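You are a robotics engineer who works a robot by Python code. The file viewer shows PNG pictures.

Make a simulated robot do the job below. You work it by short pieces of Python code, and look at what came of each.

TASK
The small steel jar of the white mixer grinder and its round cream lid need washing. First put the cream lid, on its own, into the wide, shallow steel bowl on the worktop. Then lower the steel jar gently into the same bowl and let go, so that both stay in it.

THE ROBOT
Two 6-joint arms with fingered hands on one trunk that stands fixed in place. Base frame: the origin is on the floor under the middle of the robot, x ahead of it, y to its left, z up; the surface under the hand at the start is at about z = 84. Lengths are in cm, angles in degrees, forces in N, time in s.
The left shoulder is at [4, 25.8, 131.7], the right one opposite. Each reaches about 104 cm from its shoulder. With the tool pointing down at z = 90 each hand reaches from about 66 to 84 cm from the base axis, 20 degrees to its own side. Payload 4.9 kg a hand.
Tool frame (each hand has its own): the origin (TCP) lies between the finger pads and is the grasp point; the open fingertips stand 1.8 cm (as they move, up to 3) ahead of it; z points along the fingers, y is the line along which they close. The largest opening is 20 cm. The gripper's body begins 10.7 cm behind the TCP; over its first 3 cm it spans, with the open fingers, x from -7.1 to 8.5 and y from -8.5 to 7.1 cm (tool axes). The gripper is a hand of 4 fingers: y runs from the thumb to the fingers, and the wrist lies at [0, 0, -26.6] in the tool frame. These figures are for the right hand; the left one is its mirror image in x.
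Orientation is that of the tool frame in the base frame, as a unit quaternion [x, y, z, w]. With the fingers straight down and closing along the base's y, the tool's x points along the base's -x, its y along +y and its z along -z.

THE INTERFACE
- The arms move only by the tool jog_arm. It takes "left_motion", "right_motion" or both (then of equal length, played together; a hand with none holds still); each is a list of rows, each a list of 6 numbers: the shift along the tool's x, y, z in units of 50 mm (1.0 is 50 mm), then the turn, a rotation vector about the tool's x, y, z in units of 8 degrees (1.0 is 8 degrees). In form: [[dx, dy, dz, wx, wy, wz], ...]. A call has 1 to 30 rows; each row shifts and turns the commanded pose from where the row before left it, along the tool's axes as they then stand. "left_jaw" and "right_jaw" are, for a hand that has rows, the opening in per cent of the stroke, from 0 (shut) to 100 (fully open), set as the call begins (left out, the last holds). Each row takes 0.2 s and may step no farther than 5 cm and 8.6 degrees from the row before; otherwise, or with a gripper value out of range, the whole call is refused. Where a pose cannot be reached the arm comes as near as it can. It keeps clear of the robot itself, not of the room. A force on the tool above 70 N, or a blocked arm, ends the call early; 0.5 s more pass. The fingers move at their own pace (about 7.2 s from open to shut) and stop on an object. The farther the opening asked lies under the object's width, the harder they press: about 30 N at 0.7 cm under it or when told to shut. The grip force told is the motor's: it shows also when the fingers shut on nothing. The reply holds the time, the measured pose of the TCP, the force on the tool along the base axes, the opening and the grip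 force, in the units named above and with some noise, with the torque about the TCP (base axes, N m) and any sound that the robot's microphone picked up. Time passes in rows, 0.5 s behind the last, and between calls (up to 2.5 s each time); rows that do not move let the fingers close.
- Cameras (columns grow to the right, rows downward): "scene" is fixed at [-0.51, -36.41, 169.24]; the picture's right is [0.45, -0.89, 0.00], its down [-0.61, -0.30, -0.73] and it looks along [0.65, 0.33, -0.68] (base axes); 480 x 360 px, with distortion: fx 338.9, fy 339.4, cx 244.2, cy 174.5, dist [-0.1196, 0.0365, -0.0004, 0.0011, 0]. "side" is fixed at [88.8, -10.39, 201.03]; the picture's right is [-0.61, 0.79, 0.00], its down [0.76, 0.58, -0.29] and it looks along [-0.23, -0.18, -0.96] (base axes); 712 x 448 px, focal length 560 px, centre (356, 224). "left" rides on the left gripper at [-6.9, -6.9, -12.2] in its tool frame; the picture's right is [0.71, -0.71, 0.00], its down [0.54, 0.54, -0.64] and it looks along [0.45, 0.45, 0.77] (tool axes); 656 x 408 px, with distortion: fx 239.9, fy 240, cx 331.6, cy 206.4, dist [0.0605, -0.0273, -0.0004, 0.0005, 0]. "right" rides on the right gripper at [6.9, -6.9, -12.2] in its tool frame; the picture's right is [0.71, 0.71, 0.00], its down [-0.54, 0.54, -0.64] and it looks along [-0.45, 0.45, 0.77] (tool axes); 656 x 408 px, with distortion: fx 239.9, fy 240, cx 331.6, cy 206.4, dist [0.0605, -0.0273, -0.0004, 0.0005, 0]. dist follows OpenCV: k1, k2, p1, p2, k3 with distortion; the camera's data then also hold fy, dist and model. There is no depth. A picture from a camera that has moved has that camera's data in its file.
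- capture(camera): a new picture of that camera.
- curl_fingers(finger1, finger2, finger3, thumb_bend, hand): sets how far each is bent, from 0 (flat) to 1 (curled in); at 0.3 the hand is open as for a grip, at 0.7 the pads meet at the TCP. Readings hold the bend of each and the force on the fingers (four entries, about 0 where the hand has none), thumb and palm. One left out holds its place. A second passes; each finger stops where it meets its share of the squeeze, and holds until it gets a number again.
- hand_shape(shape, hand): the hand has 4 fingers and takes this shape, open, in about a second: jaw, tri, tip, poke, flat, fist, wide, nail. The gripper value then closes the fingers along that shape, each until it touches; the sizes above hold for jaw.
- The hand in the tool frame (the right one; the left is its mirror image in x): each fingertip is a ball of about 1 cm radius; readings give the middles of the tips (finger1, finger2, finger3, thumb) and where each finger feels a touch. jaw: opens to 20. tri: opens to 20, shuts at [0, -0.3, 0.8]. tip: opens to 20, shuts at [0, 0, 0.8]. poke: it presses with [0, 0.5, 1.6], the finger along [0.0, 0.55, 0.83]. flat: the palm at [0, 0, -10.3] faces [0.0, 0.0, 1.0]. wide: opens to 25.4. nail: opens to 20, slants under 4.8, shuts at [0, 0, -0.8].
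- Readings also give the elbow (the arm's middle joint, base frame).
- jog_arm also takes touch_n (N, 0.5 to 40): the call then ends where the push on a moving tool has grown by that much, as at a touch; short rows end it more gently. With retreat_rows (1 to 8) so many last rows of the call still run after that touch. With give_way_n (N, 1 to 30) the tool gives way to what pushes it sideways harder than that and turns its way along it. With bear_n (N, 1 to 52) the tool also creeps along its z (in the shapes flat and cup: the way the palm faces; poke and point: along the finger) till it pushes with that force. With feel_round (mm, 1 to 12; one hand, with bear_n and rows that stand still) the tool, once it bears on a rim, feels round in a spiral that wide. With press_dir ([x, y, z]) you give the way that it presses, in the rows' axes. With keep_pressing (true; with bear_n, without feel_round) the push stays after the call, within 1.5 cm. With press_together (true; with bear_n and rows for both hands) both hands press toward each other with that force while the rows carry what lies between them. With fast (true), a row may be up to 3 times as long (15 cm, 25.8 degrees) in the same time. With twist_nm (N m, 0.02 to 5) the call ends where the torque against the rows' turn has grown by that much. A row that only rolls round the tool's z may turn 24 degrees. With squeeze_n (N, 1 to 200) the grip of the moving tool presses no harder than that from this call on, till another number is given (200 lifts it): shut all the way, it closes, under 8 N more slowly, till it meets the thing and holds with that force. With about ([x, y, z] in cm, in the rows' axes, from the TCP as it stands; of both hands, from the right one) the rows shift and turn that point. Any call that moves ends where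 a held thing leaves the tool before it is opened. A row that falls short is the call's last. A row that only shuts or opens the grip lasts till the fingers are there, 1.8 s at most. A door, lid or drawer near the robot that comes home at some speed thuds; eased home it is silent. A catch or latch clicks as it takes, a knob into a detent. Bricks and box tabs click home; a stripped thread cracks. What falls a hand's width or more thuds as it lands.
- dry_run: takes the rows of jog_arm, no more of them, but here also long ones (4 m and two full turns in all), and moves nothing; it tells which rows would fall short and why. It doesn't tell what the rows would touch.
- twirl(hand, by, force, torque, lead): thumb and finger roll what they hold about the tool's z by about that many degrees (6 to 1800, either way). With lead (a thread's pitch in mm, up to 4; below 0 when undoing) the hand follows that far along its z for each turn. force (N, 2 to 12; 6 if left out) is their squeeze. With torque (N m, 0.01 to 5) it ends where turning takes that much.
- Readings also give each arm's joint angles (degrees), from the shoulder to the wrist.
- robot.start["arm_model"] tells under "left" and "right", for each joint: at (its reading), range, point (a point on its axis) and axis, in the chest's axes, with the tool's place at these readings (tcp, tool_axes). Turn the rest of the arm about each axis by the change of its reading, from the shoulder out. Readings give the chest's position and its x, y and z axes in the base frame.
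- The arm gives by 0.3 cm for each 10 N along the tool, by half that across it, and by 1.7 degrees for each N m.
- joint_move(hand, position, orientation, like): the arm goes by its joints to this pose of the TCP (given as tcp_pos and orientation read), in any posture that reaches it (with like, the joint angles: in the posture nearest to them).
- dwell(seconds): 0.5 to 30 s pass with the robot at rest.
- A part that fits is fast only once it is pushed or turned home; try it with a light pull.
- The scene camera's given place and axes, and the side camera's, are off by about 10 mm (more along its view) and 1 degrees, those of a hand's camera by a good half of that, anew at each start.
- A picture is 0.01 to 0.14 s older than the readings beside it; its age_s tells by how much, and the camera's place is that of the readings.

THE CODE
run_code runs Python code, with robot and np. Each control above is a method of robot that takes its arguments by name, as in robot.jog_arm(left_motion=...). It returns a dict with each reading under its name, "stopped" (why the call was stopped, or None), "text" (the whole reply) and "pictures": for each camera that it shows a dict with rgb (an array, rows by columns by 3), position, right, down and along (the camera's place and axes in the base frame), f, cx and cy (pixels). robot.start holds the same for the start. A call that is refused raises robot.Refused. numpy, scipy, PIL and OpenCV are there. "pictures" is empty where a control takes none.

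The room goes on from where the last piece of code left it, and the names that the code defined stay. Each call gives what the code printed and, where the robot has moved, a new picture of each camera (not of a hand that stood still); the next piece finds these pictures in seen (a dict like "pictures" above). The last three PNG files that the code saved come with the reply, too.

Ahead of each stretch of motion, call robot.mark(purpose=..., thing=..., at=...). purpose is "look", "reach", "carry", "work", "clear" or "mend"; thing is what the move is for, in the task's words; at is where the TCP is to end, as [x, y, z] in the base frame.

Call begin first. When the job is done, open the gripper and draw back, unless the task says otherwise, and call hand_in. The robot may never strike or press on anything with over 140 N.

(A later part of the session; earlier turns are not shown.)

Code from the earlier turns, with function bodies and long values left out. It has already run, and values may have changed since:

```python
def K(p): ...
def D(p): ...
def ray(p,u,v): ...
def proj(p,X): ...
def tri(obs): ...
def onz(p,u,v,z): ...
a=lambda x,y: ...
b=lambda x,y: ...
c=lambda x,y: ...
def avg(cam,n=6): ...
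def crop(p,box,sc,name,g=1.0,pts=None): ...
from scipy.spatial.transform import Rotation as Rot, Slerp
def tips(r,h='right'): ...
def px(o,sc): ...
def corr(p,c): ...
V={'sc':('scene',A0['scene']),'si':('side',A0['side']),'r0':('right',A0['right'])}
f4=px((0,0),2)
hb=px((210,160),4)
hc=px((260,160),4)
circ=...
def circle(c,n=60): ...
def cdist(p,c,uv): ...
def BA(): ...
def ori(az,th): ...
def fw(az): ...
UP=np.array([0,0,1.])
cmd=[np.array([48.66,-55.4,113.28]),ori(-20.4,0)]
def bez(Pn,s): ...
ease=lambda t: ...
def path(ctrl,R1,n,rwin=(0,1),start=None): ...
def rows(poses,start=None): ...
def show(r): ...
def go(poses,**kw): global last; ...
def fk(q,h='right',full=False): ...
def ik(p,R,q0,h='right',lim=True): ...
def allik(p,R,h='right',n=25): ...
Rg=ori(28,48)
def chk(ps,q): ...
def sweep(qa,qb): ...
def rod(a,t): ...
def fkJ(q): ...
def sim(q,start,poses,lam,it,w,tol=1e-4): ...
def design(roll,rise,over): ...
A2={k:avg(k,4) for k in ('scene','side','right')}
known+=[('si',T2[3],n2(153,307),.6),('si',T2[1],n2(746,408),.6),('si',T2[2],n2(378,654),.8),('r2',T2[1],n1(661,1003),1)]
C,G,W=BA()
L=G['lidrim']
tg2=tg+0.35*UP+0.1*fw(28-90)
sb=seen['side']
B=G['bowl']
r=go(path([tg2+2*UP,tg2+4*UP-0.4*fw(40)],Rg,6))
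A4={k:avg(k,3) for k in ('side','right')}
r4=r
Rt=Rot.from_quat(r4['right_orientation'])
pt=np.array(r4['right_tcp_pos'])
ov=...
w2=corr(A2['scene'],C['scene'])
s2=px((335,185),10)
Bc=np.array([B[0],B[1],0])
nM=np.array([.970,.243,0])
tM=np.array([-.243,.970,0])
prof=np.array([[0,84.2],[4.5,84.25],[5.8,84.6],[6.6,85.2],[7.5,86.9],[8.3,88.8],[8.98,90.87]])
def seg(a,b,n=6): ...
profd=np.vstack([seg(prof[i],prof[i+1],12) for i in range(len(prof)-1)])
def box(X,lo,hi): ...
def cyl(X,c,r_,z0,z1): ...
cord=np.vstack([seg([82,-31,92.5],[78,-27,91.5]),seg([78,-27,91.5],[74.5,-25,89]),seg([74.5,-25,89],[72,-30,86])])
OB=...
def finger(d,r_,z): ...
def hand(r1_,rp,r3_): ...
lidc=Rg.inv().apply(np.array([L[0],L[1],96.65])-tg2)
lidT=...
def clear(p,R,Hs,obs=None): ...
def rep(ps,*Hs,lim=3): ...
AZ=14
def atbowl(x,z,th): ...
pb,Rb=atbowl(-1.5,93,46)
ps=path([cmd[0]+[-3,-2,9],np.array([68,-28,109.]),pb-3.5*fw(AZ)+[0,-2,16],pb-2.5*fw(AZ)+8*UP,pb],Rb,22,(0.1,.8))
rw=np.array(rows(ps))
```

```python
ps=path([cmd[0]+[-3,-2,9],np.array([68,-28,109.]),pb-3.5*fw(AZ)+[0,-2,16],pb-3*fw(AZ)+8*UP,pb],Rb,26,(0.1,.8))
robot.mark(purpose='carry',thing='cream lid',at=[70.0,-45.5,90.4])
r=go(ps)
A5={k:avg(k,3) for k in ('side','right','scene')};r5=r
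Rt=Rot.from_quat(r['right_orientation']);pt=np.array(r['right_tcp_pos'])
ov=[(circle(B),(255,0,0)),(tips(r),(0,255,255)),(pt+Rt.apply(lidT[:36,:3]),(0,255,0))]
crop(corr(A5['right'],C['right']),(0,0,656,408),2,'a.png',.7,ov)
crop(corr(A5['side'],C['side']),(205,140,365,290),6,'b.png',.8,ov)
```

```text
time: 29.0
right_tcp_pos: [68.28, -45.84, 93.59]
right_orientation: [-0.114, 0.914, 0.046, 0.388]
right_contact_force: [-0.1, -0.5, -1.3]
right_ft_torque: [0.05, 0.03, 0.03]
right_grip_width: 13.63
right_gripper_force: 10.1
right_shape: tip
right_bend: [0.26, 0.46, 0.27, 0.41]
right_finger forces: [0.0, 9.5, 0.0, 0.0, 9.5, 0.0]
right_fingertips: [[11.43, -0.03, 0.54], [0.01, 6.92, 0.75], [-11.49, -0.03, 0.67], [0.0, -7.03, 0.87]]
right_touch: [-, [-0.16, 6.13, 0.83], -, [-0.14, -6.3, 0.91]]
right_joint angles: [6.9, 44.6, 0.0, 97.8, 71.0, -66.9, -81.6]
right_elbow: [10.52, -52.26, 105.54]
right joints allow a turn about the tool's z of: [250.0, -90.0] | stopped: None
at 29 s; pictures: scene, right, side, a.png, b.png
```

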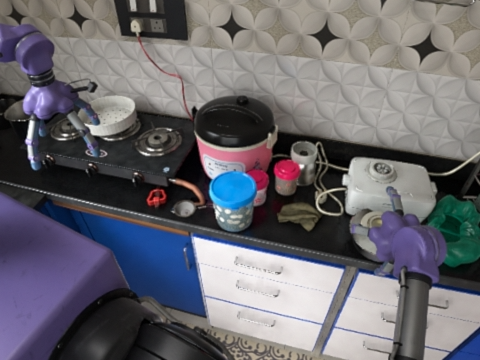

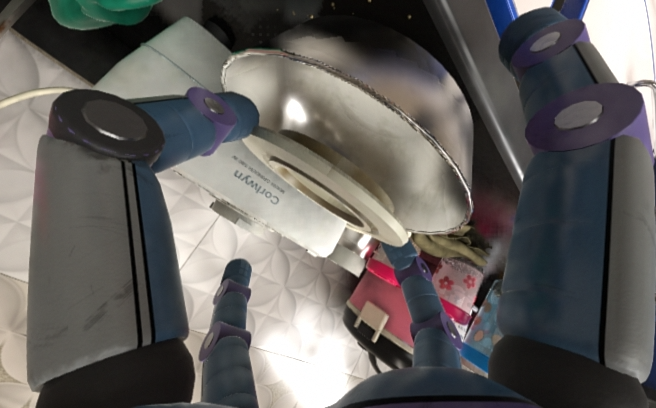

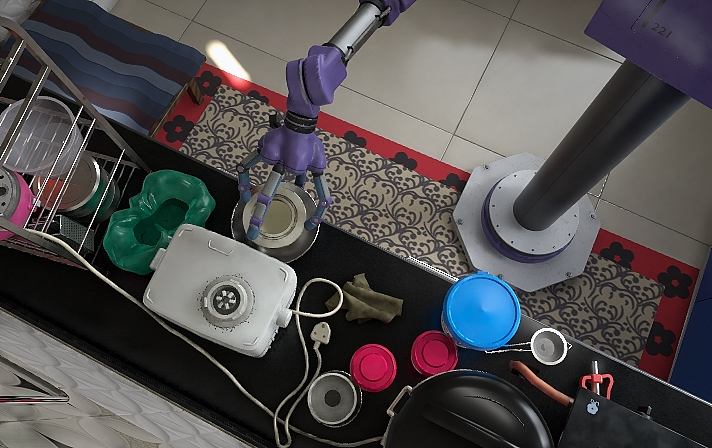

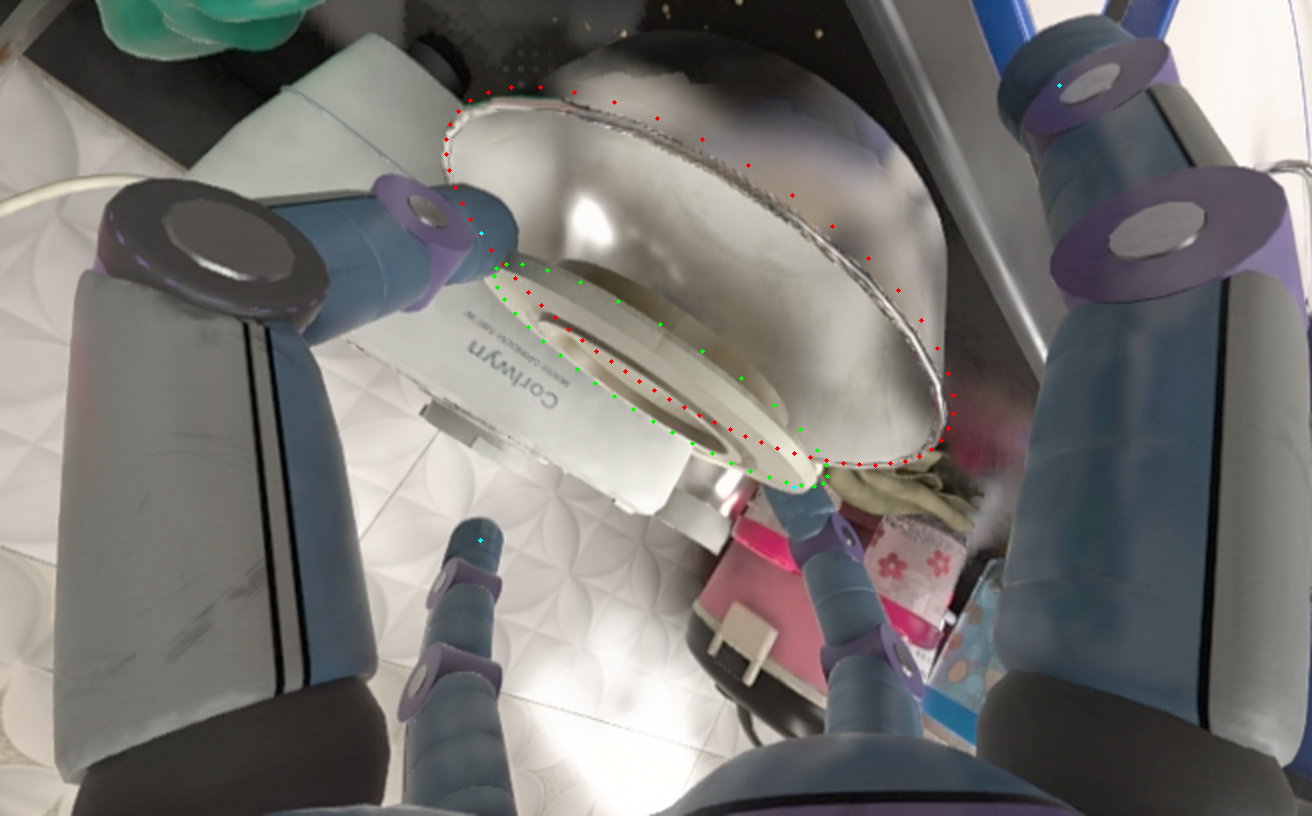

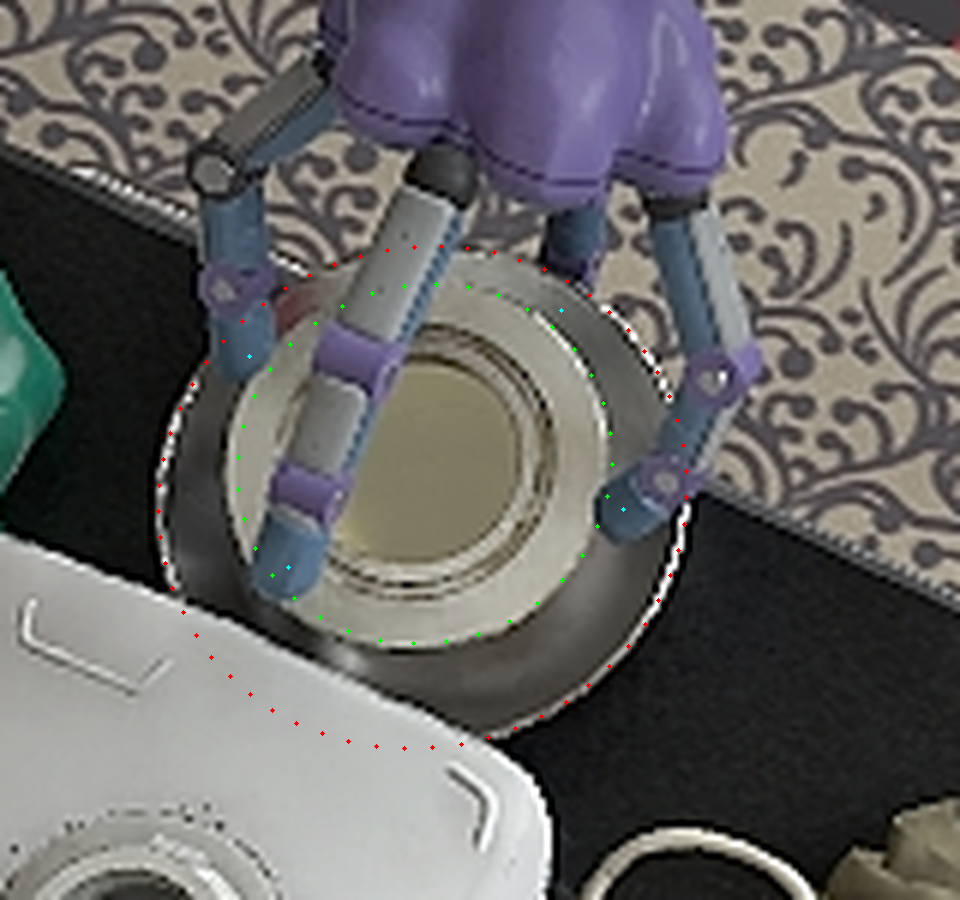

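```python
V['r5']=('right',A5['right']);V['r4']=('right',A4['right']);T5=tips(r5);n5=px((205,140),6)
known+=[('si',T5[3],n5(240,352),.8),('si',T5[1],n5(624,512),.6),('si',T5[2],n5(286,566),.7),('r5',T5[2],f4(479,541),1)]
circ['bowl'][1].extend([('r5',f4(*q)) for q in [(444,150),(462,108),(520,96),(600,112),(700,153),(800,213),(880,286),(930,360),(947,415),(925,457),(860,467)]])
circ['ringtop']=([90.3,-14.6,96.2,4.15],[('r4',px((160,0),3)(*q)) for q in [(435,345),(455,305),(500,295),(570,312),(640,358),(700,420),(740,490),(725,528),(680,537),(445,385)]])
C,G,W=BA();B=G['bowl'];Bc=np.array([B[0],B[1],0])
ov=[(circle([B[0],B[1],z,r_],90),col) for (r_,z),col in zip(prof[2:-1],[(0,255,0),(0,0,255),(255,255,0),(255,0,255)])]+[(circle(B),(255,0,0))]
crop(W['r5'],(200,0,500,250),4,'a.png',.6,ov)
crop(corr(A5['side'],C['side']),(280,330,420,448),7,'b.png',.7,[(circle(G['ringtop']),(255,0,0)),(circle(G['jarbase']),(0,255,0))])
```

```text
{'scene': array([0.49, 0.85, 1.66, 0.3 , 0.1 , 0.6 ]), 'side': array([ 0.04, -0.07,  0.99,  0.67,  0.07,  0.24]), 'right': array([-0.21, -0.06,  0.32, -0.26,  0.47,  0.05])} rms 0.7434858868132183 3.0442815540881645
lid [ 90.4  -14.54  96.61]
coupler [ 88.72 -40.59  98.53]
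cl1 [ 66.79 -25.43  84.33]
cl2 [ 66.3  -15.4   84.77]
pink [ 81.28 -11.84  93.86]
blue [61.56 -2.12 98.13]
d1 [ 61.93 -39.01  79.19]
d2 [ 62.71 -43.35  78.83]
d3 [ 61.72 -38.84  11.25]
d4 [ 62.44 -43.51  11.6 ]
ha [ 81.26  -5.21 105.19]
hb [ 86.03  -5.65 105.17]
lidrim [ 90.3  -14.58  96.57   6.49]
bowl [ 70.36 -45.4   91.03   9.01]
jarbase [ 90.3  -14.59  84.07   5.5 ]
ring [ 90.02 -15.04  92.92   4.18]
ringtop [ 83.05 -24.18 101.85   1.27]
at 29 s; pictures: a.png, b.png
```

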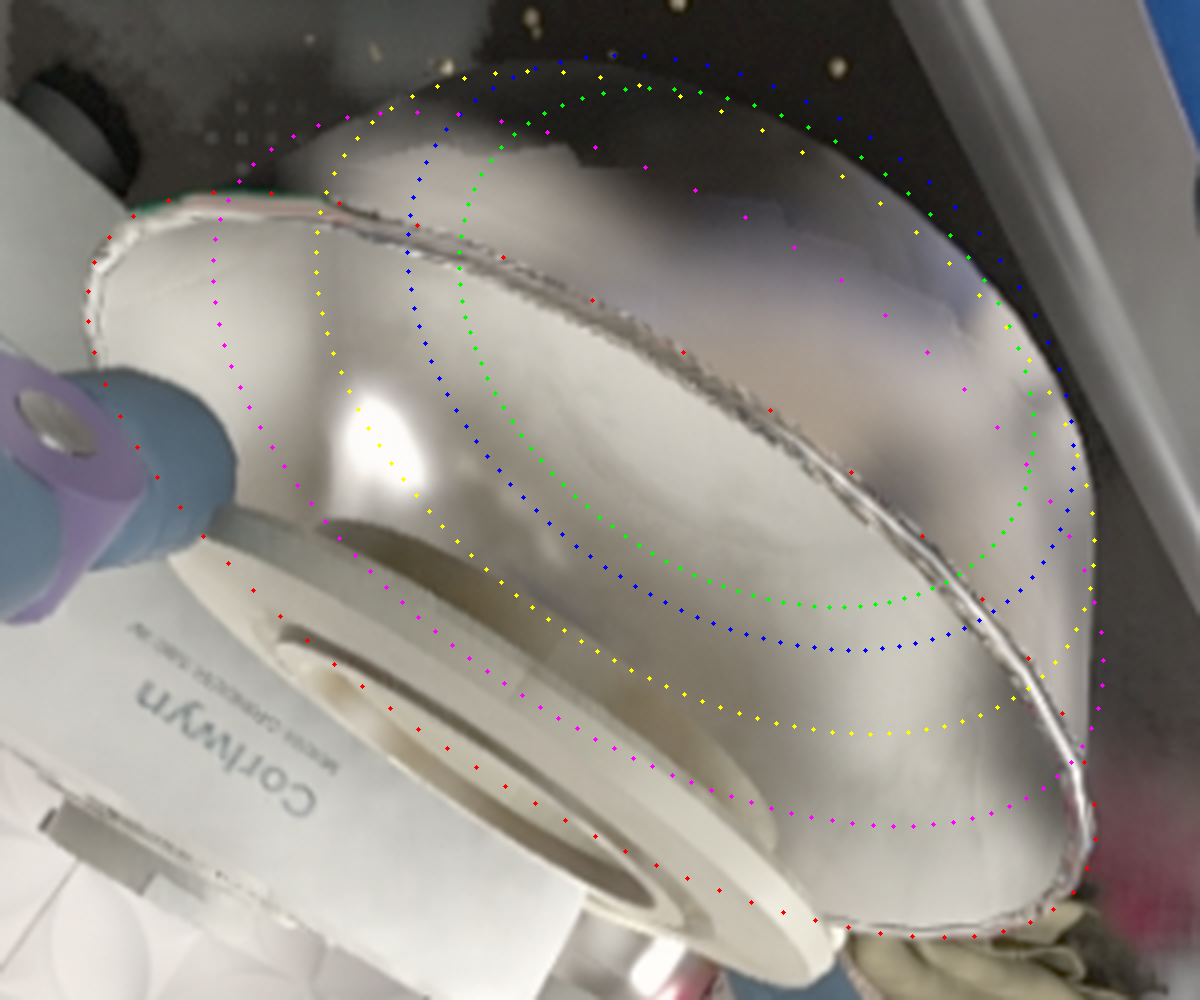

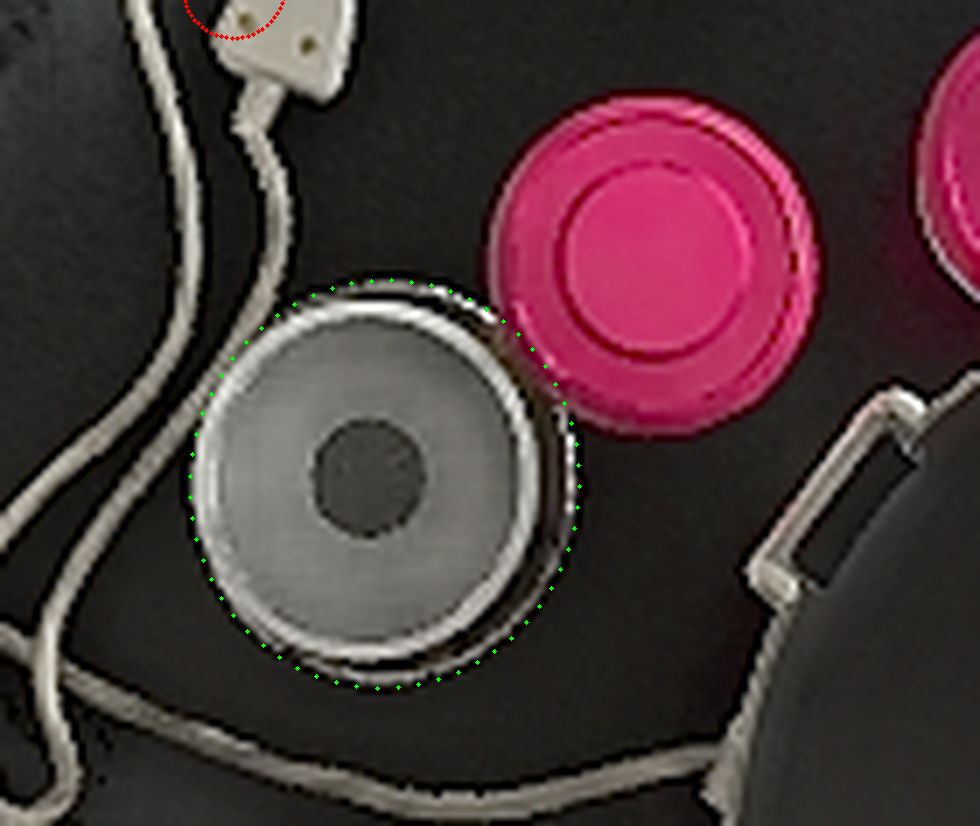

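```python
prof=np.array([[0,84.3],[4.4,84.35],[5.6,84.75],[6.35,85.35],[7.35,86.95],[8.1,88.85],[8.85,91.1]])
profd=np.vstack([seg(prof[i],prof[i+1],12) for i in range(len(prof)-1)])
Bc=np.array([70.36,-45.36,0])
p_,R_=atbowl(-1.1,91.7,41)
ps=path([p_],R_,4);rep(ps,hand(11.4,7,11.4),lidT)
r=go(ps)
if not r['stopped']:
    r=robot.curl_fingers(finger3=0.6,hand='right');show(r)
```

```text
[ 68.4 -45.9  93.4] [{'bowl': 1.4, 'counter': 2.2}, {'bowl': 2.8, 'mixer': 1.3}]
[ 68.6 -45.8  92.9] [{'bowl': 1.1, 'mixer': 2.4, 'counter': 2.2}, {'bowl': 2.6, 'mixer': 1.2}]
[ 68.7 -45.8  92.5] [{'bowl': 0.8, 'mixer': 1.7, 'counter': 2.3}, {'bowl': 2.3, 'mixer': 1.0}]
[ 68.8 -45.8  92.3] [{'bowl': 0.7, 'mixer': 1.4, 'counter': 2.3}, {'bowl': 2.2, 'mixer': 1.0}]
time: 30.1
right_tcp_pos: [68.82, -45.78, 92.29]
right_orientation: [-0.116, 0.928, 0.042, 0.35]
right_contact_force: [0.5, -0.5, -0.3]
right_ft_torque: [0.03, 0.0, -0.03]
right_grip_width: 13.63
right_gripper_force: 9.8
right_shape: tip
right_bend: [0.26, 0.46, 0.27, 0.41]
right_finger forces: [0.1, 9.4, 0.0, 0.1, 9.5, 0.1]
right_fingertips: [[11.43, -0.03, 0.54], [0.01, 6.92, 0.75], [-11.49, -0.03, 0.67], [0.0, -7.03, 0.87]]
right_touch: [-, [-0.2, 6.14, 0.94], -, [-0.04, -6.3, 0.89]]
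right_joint angles: [11.2, 40.5, 0.0, 94.8, 70.4, -75.8, -80.5]
right_elbow: [12.65, -50.11, 104.58]
right joints allow a turn about the tool's z of: [250.0, -90.0] | stopped: None
time: 31.1
right_tcp_pos: [68.81, -45.79, 92.28]
right_orientation: [-0.116, 0.928, 0.042, 0.35]
right_contact_force: [-0.4, 0.3, 0.1]
right_mean force: [-0.05, -0.43, -0.24]
right_ft_torque: [0.0, 0.03, 0.01]
right_grip_width: 11.97
right_gripper_force: 10.0
right_shape: fingers
right_bend: [0.26, 0.46, 0.34, 0.41]
right_finger forces: [0.1, 9.6, 0.0, 0.0, 9.6, 0.0]
right_fingertips: [[11.43, -0.03, 0.54], [0.01, 6.92, 0.75], [-10.01, -0.02, 1.11], [0.0, -7.03, 0.87]]
right_touch: [-, [-0.21, 6.21, 0.87], -, [-0.14, -6.31, 0.9]]
right_joint angles: [11.2, 40.5, 0.0, 94.9, 70.3, -75.8, -80.5]
right_elbow: [12.65, -50.11, 104.58] | stopped: None
at 31 s; pictures: scene, right, side
```

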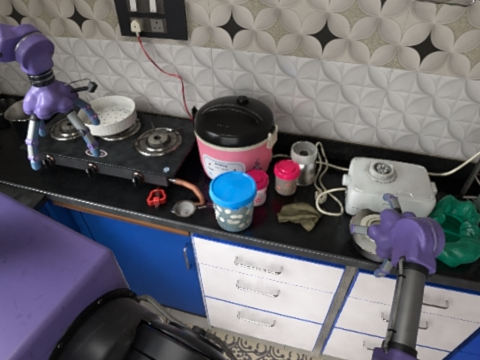

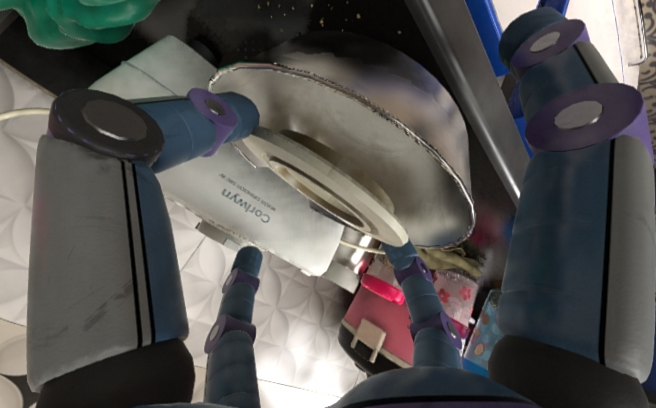

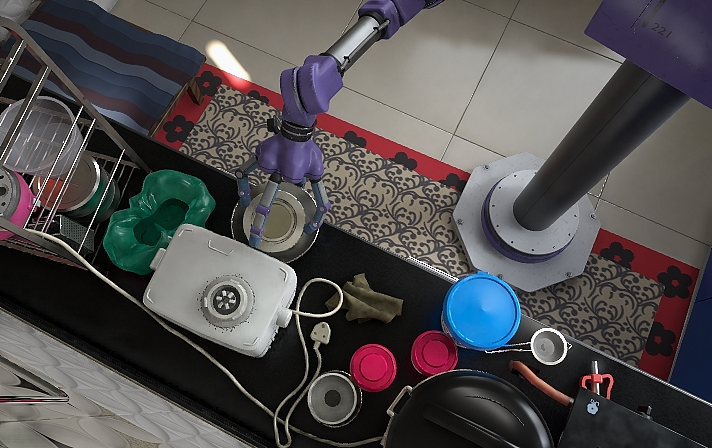

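```python
r=robot.dwell(seconds=2);show(r)
```

```text
time: 33.1
right_tcp_pos: [68.81, -45.8, 92.28]
right_orientation: [-0.116, 0.928, 0.042, 0.35]
right_contact_force: [-0.5, 0.3, -0.4]
right_mean force: [0.08, -0.11, -0.31]
right_ft_torque: [-0.05, 0.03, -0.02]
right_grip_width: 11.95
right_gripper_force: 8.8
right_shape: fingers
right_bend: [0.26, 0.46, 0.35, 0.42]
right_finger forces: [0.1, 9.6, 0.1, 0.0, 9.6, 0.0]
right_fingertips: [[11.43, -0.03, 0.54], [0.01, 6.92, 0.75], [-9.67, 0.0, 1.19], [0.0, -7.03, 0.87]]
right_touch: [-, [-0.22, 6.19, 0.86], -, [-0.12, -6.24, 0.91]]
right_joint angles: [11.2, 40.5, 0.0, 94.9, 70.3, -75.8, -80.5]
right_elbow: [12.65, -50.11, 104.58] | stopped: None
at 33 s; pictures: scene, side
```

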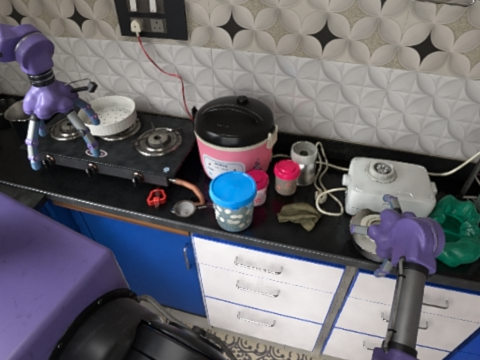

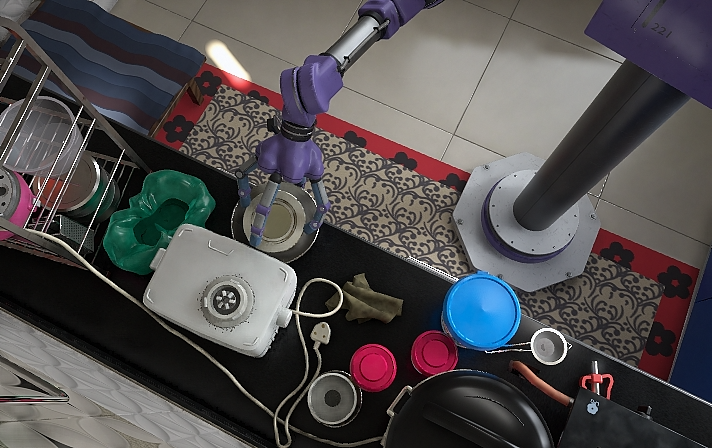

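```python
prev=r['right_bend'][2]
for i in range(4):
    r=robot.curl_fingers(finger3=0.6,hand='right')
    print(r['right_bend'],r['right_fingertips'],r['right_finger forces'],r['stopped'])
    if r['right_bend'][2]>.56 or r['right_bend'][2]<prev+.02 or r['right_finger forces'][1]<5 or r['right_finger forces'][2]>.6: break
    prev=r['right_bend'][2]
```

```text
[0.26, 0.46, 0.41, 0.46] [[11.43, -0.03, 0.54], [0.01, 6.92, 0.75], [-8.09, 0.06, 1.53], [0.0, -7.03, 0.87]] [0.0, 9.6, 0.1, 0.1, 9.6, 0.0] None
[0.26, 0.46, 0.47, 0.46] [[11.43, -0.03, 0.54], [0.01, 6.92, 0.75], [-6.37, 0.04, 1.45], [0.0, -7.03, 0.87]] [0.0, 9.5, 0.0, 0.1, 9.5, 0.0] None
[0.26, 0.46, 0.53, 0.46] [[11.43, -0.03, 0.54], [0.01, 6.92, 0.75], [-4.9, 0.04, 1.33], [0.0, -7.03, 0.87]] [0.0, 9.3, 0.0, 0.0, 9.4, 0.1] None
[0.26, 0.46, 0.59, 0.46] [[11.43, -0.03, 0.54], [0.01, 6.92, 0.75], [-3.63, -0.02, 0.94], [0.0, -7.03, 0.87]] [0.1, 9.5, 0.1, 0.0, 9.4, 0.0] None
at 37 s; pictures: scene, side
```

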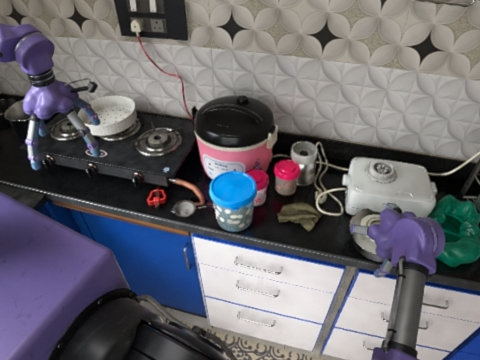

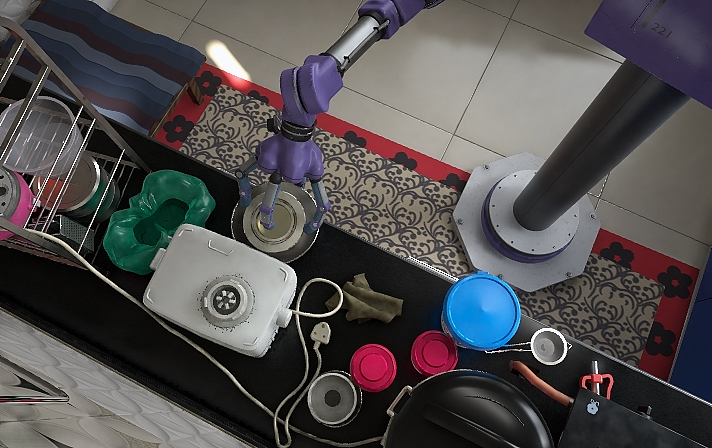

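```python
for th in (16,13,10,7):
    for x in (-.8,-.3,.2):
        for z in (90.1,89.7):
            print(th,x,z,end=' ');rep([atbowl(x,z,th)],hand(11.4,7,3.6),hand(11.4,7.5,3.6),lidT,lim=1.5)
print(robot.dry_run(right_motion=rows([atbowl(-.6,90.8,26),atbowl(-.3,89.8,8)]))['text'].split('\n')[0])
pc=robot.capture(camera='side')['pictures']['side'];H=hand(11.4,7,3.6)
crop(corr(pc,C['side']),(205,140,365,290),6,'b.png',.8,[(cmd[0]+cmd[1].apply(H[:64,:3]),(0,255,255))])
```

```text
16 -0.8 90.1 [ 69.4 -45.6  90.9] [{'bowl': 0.0}, {'bowl': -0.3}, {'bowl': 1.0}]
16 -0.8 89.7 [ 69.4 -45.6  90.5] [{'bowl': -0.2}, {'bowl': -0.5}, {'bowl': 0.7}]
16 -0.3 90.1 [ 69.9 -45.5  90.9] [{'bowl': 0.1, 'mixer': 1.3}, {'bowl': -0.2, 'mixer': 1.3}, {'bowl': 0.6, 'mixer': 1.2}]
16 -0.3 89.7 [ 69.9 -45.5  90.5] [{'bowl': -0.1, 'mixer': 1.1}, {'bowl': -0.4, 'mixer': 1.1}, {'bowl': 0.3, 'mixer': 1.2}]
16 0.2 90.1 [ 70.3 -45.4  90.9] [{'bowl': 0.1, 'mixer': 0.8}, {'bowl': -0.2, 'mixer': 0.8}, {'bowl': 0.1, 'mixer': 0.7}]
16 0.2 89.7 [ 70.3 -45.4  90.5] [{'bowl': -0.1, 'mixer': 0.7}, {'bowl': -0.4, 'mixer': 0.7}, {'bowl': -0.1, 'mixer': 0.7}]
13 -0.8 90.1 [ 69.4 -45.6  90.9] [{'bowl': 0.0, 'mixer': 1.3}, {'bowl': -0.3, 'mixer': 1.3}, {'bowl': 0.9}]
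13 -0.8 89.7 [ 69.4 -45.6  90.5] [{'bowl': -0.2, 'mixer': 1.2}, {'bowl': -0.5, 'mixer': 1.2}, {'bowl': 0.6, 'counter': 1.4}]
13 -0.3 90.1 [ 69.9 -45.5  90.9] [{'bowl': 0.1, 'mixer': 0.8}, {'bowl': -0.2, 'mixer': 0.8}, {'bowl': 0.6, 'mixer': 1.4}]
13 -0.3 89.7 [ 69.9 -45.5  90.5] [{'bowl': -0.1, 'mixer': 0.7}, {'bowl': -0.4, 'mixer': 0.7}, {'bowl': 0.3, 'mixer': 1.4, 'counter': 1.4}]
13 0.2 90.1 [ 70.4 -45.4  90.9] [{'bowl': 0.1, 'mixer': 0.3}, {'bowl': -0.2, 'mixer': 0.3}, {'bowl': 0.1, 'mixer': 0.9}]
13 0.2 89.7 [ 70.4 -45.4  90.5] [{'bowl': -0.1, 'mixer': 0.2}, {'bowl': -0.4, 'mixer': 0.2}, {'bowl': -0.1, 'mixer': 0.9, 'counter': 1.4}]
10 -0.8 90.1 [ 69.4 -45.6  90.9] [{'bowl': 0.1, 'mixer': 0.8}, {'bowl': -0.3, 'mixer': 0.8}, {'bowl': 0.8}]
10 -0.8 89.7 [ 69.4 -45.6  90.5] [{'bowl': -0.2, 'mixer': 0.8}, {'bowl': -0.4, 'mixer': 0.8}, {'bowl': 0.4, 'counter': 1.1}]
10 -0.3 90.1 [ 69.9 -45.5  90.9] [{'bowl': 0.1, 'mixer': 0.3}, {'bowl': -0.2, 'mixer': 0.3}, {'bowl': 0.5}]
10 -0.3 89.7 [ 69.9 -45.5  90.5] [{'bowl': -0.1, 'mixer': 0.3}, {'bowl': -0.4, 'mixer': 0.3}, {'bowl': 0.2, 'counter': 1.1}]
10 0.2 90.1 [ 70.4 -45.3  90.9] [{'bowl': 0.1, 'mixer': -0.2}, {'bowl': -0.2, 'mixer': -0.2}, {'bowl': 0.2, 'mixer': 1.1}]
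10 0.2 89.7 [ 70.4 -45.3  90.5] [{'bowl': -0.1, 'mixer': -0.2}, {'bowl': -0.4, 'mixer': -0.2}, {'bowl': -0.1, 'mixer': 1.1, 'counter': 1.1}]
7 -0.8 90.1 [ 69.5 -45.6  90.9] [{'bowl': 0.1, 'mixer': 0.4}, {'bowl': -0.2, 'mixer': 0.4}, {'bowl': 0.6, 'counter': 1.2}]
7 -0.8 89.7 [ 69.5 -45.6  90.5] [{'bowl': -0.1, 'mixer': 0.4}, {'bowl': -0.4, 'mixer': 0.4}, {'bowl': 0.2, 'counter': 0.8}]
7 -0.3 90.1 [ 70.  -45.5  90.9] [{'bowl': 0.1, 'mixer': -0.1}, {'bowl': -0.2, 'mixer': -0.1}, {'bowl': 0.4, 'counter': 1.2}]
7 -0.3 89.7 [ 70.  -45.5  90.5] [{'bowl': -0.1, 'mixer': -0.1}, {'bowl': -0.4, 'mixer': -0.1}, {'bowl': 0.1, 'counter': 0.8}]
7 0.2 90.1 [ 70.5 -45.3  90.9] [{'bowl': 0.1, 'mixer': -0.6}, {'bowl': -0.2, 'mixer': -0.6}, {'bowl': 0.1, 'mixer': 1.4, 'counter': 1.2}]
7 0.2 89.7 [ 70.5 -45.3  90.5] [{'bowl': -0.1, 'mixer': -0.6}, {'bowl': -0.4, 'mixer': -0.6}, {'bowl': -0.2, 'mixer': 1.4, 'counter': 0.8}]
every row is in reach
at 37 s; pictures: scene, side, b.png
```

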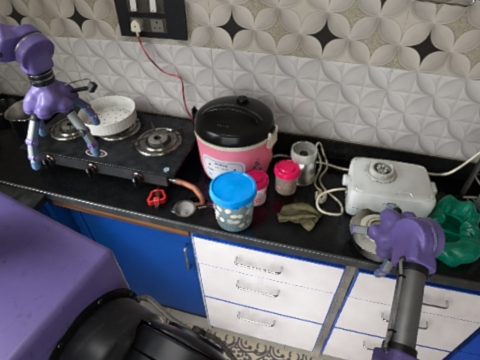

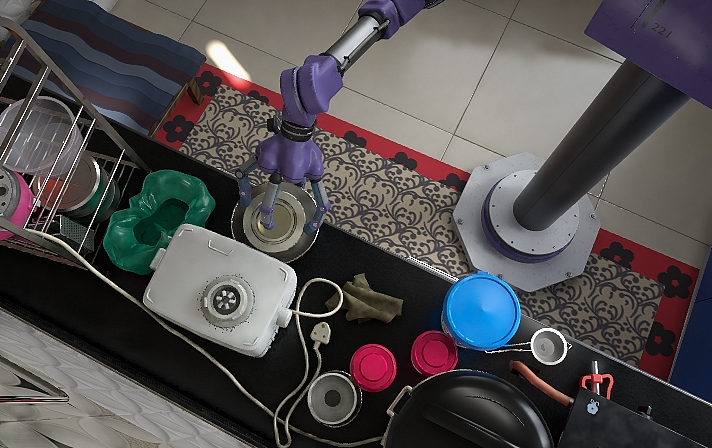

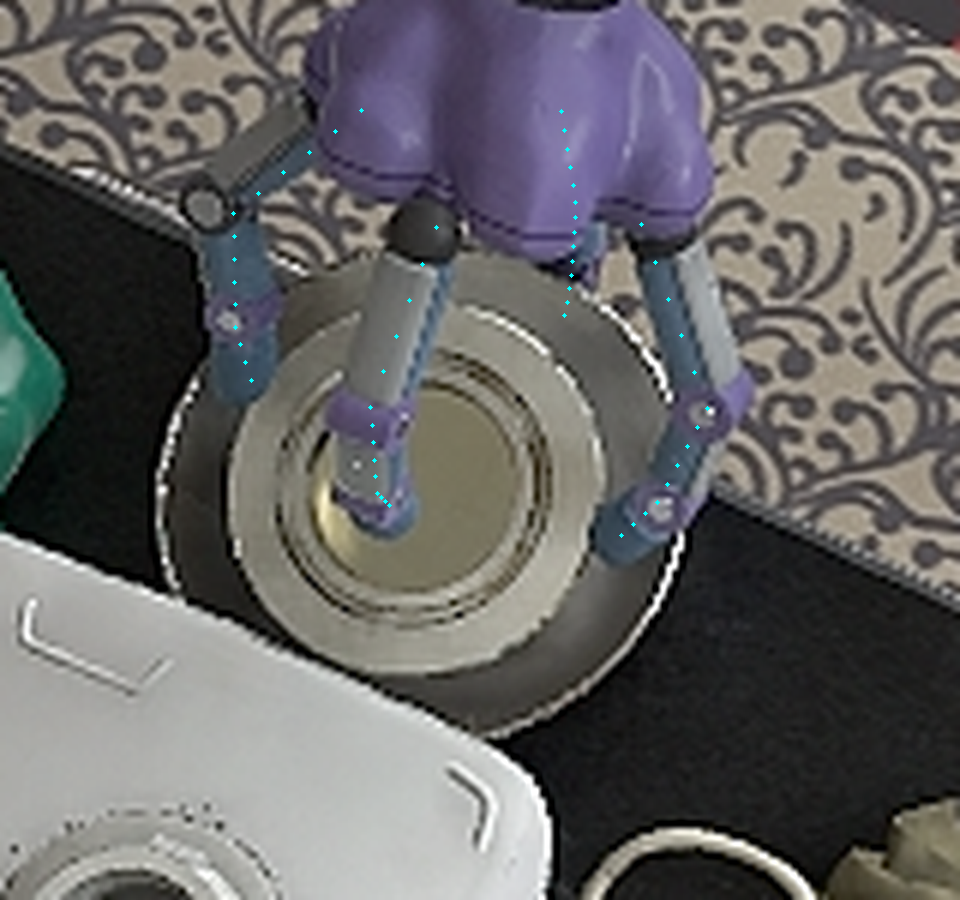

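```python
Bc=np.array([70.33,-45.24,0])
ps=[]
for t in np.linspace(0,1,11)[1:]:
    s=float(ease(t));s2_=float(ease((t-.2)/.8))
    ps.append(atbowl(-1.1+1.3*s,91.7-1.55*s2_,41-26*float(ease(t/.9))))
rep(ps,hand(11.4,7,3.6),lidT,lim=2)
robot.mark(purpose='carry',thing='cream lid',at=[float(v) for v in ps[-1][0]])
r=go(ps,touch_n=3)
crop(corr(robot.capture(camera='side')['pictures']['side'],C['side']),(205,140,365,290),6,'b.png',.8)
crop(robot.capture(camera='right')['pictures']['right'],(130,40,520,340),3,'a.png',.7)
```

```text
[ 68.8 -45.6  92.3] [{'bowl': 0.7}, {'mixer': 1.0}]
[ 68.9 -45.6  92.3] [{'bowl': 0.8}, {'mixer': 0.9}]
[ 69.1 -45.5  92.3] [{'bowl': 0.8}, {'bowl': 1.8, 'mixer': 0.8}]
[ 69.3 -45.5  92.1] [{'bowl': 0.7}, {'bowl': 1.5, 'mixer': 0.8}]
[ 69.6 -45.4  91.9] [{'bowl': 0.6}, {'bowl': 1.2, 'mixer': 0.8}]
[ 69.8 -45.4  91.7] [{'bowl': 0.5}, {'bowl': 0.9, 'mixer': 0.8}]
[ 70.  -45.3  91.4] [{'bowl': 0.3, 'mixer': 1.4}, {'bowl': 0.7, 'mixer': 0.8}]
[ 70.2 -45.3  91.2] [{'bowl': 0.3, 'mixer': 0.9}, {'bowl': 0.4, 'mixer': 0.8}]
[ 70.3 -45.3  91. ] [{'bowl': 0.2, 'mixer': 0.7}, {'bowl': 0.2, 'mixer': 0.8}]
[ 70.3 -45.2  90.9] [{'bowl': 0.1, 'mixer': 0.6}, {'bowl': 0.2, 'mixer': 0.8}]
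time: 39.4
right_tcp_pos: [70.16, -45.36, 91.2]
right_orientation: [-0.122, 0.984, 0.017, 0.13]
right_contact_force: [-0.9, -1.1, 0.8]
right_ft_torque: [0.05, 0.01, 0.02]
right_grip_width: 11.95
right_gripper_force: 9.8
right_shape: fingers
right_bend: [0.26, 0.46, 0.6, 0.46]
right_finger forces: [0.0, 11.0, 0.0, 0.0, 9.5, 0.0]
right_fingertips: [[11.43, -0.03, 0.54], [0.01, 6.92, 0.75], [-3.57, -0.03, 0.78], [0.0, -7.03, 0.87]]
right_touch: [-, [-0.08, 6.38, 0.83], -, [-0.08, -6.24, 0.89]]
right_joint angles: [34.0, 25.0, 0.0, 75.9, 67.9, -119.4, -68.6]
right_elbow: [25.56, -41.63, 105.38]
right joints allow a turn about the tool's z of: [240.0, -100.0]
stopped in row 10 (right hand): the force on the tool changed by as much as was asked; the commanded pose now lies on the row's line, as far along as the tool got | stopped: stopped in row 10 (right hand): the force on the tool changed by as much as was asked; the commanded pose now lies on the row's line, as far along as the tool got
at 39 s; pictures: scene, right, side, b.png, a.png
```

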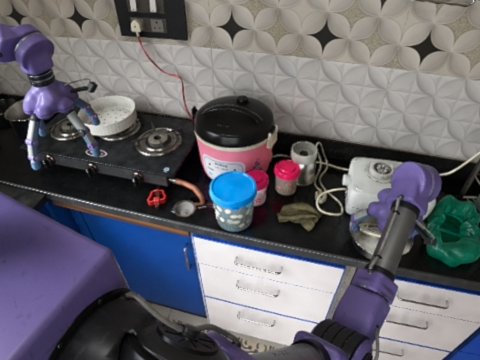

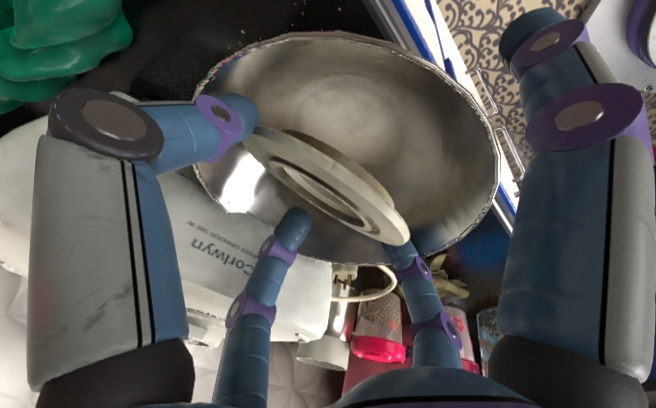

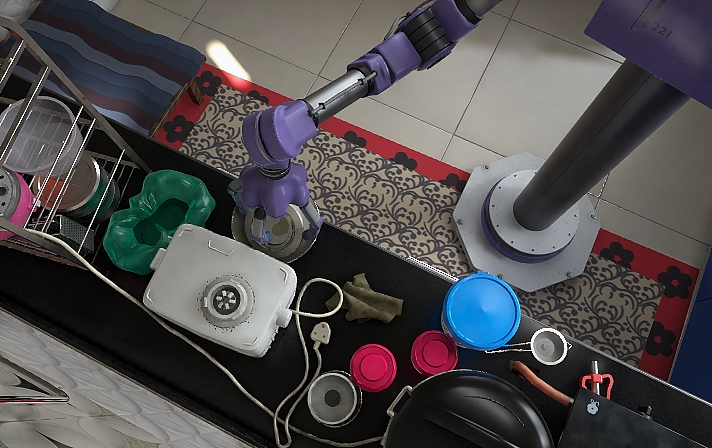

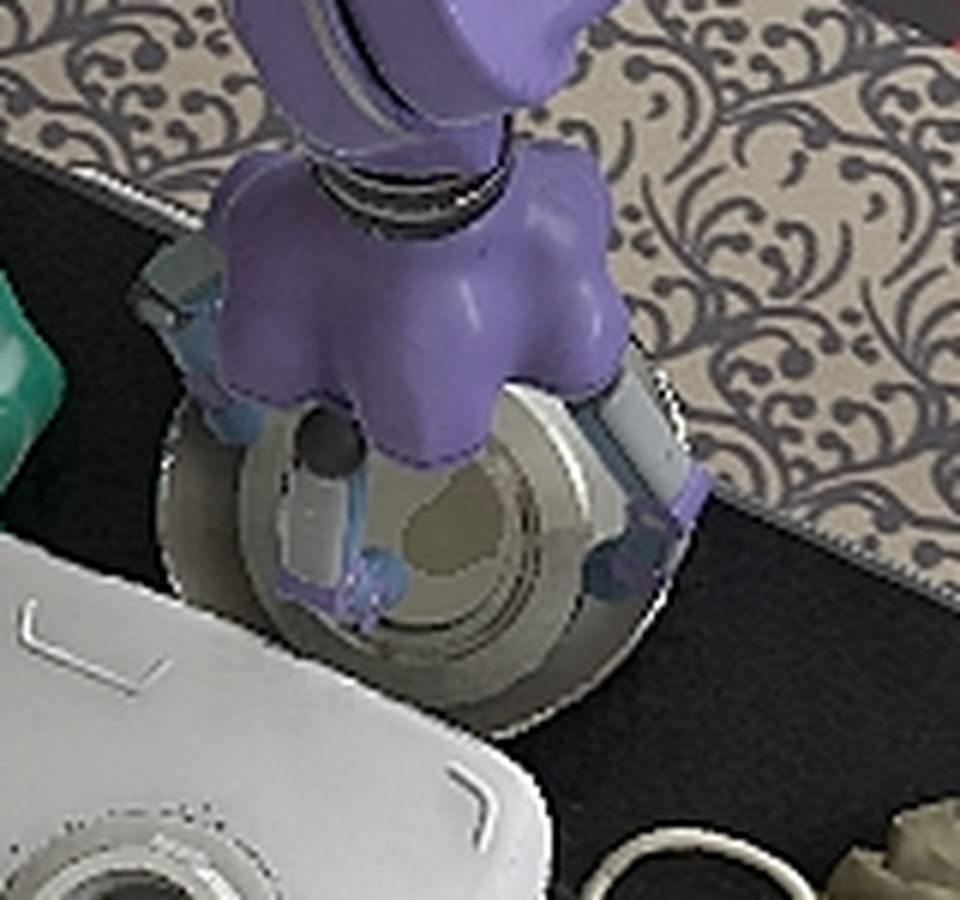

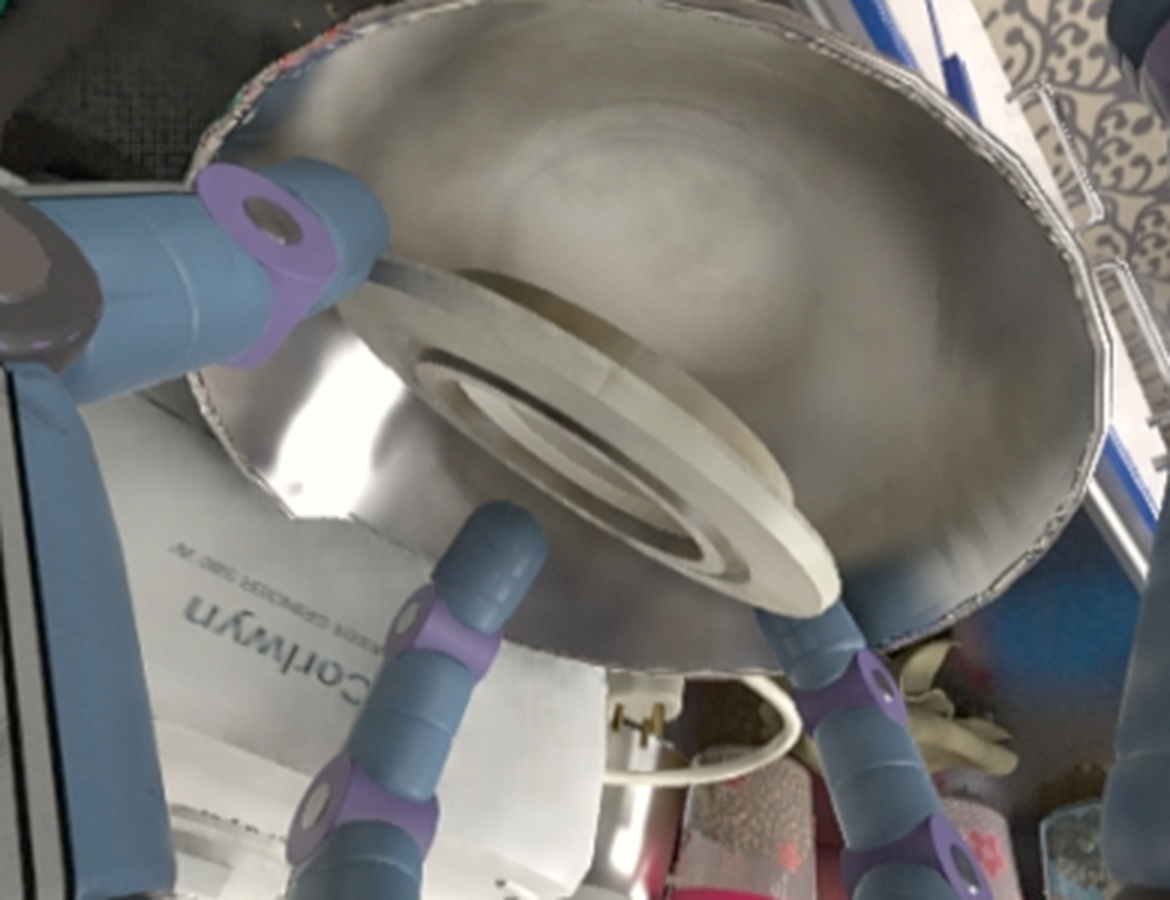

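```python
robot.mark(purpose='clear',thing='cream lid',at=[float(v) for v in cmd[0]])
r=robot.curl_fingers(finger2=0.445,thumb_bend=0.425,hand='right');show(r)
crop(corr(robot.capture(camera='side')['pictures']['side'],C['side']),(205,140,365,290),6,'b.png',.8,[(circle(B),(255,0,0))])
crop(robot.capture(camera='right')['pictures']['right'],(130,20,520,320),3,'a.png',.7)
```

```text
time: 40.3
right_tcp_pos: [70.14, -45.26, 91.42]
right_orientation: [-0.121, 0.984, 0.018, 0.131]
right_contact_force: [-0.3, 1.4, 3.6]
right_mean force: [-0.97, 0.63, 1.87]
right_ft_torque: [0.19, 0.03, 0.02]
right_grip_width: 12.28
right_gripper_force: 5.5
right_shape: fingers
right_bend: [0.26, 0.47, 0.6, 0.42]
right_finger forces: [0.0, 5.3, 0.1, 0.1, 6.2, 0.0]
right_fingertips: [[11.43, -0.03, 0.54], [0.0, 6.79, 0.84], [-3.5, -0.07, 0.82], [0.06, -7.58, 0.69]]
right_touch: [-, [0.38, 8.25, 0.18], -, [-0.36, -8.57, 0.79]]
right_joint angles: [34.0, 25.0, 0.0, 75.9, 68.1, -119.5, -68.4]
right_elbow: [25.56, -41.63, 105.38] | stopped: None
at 40 s; pictures: scene, right, side, b.png, a.png
```

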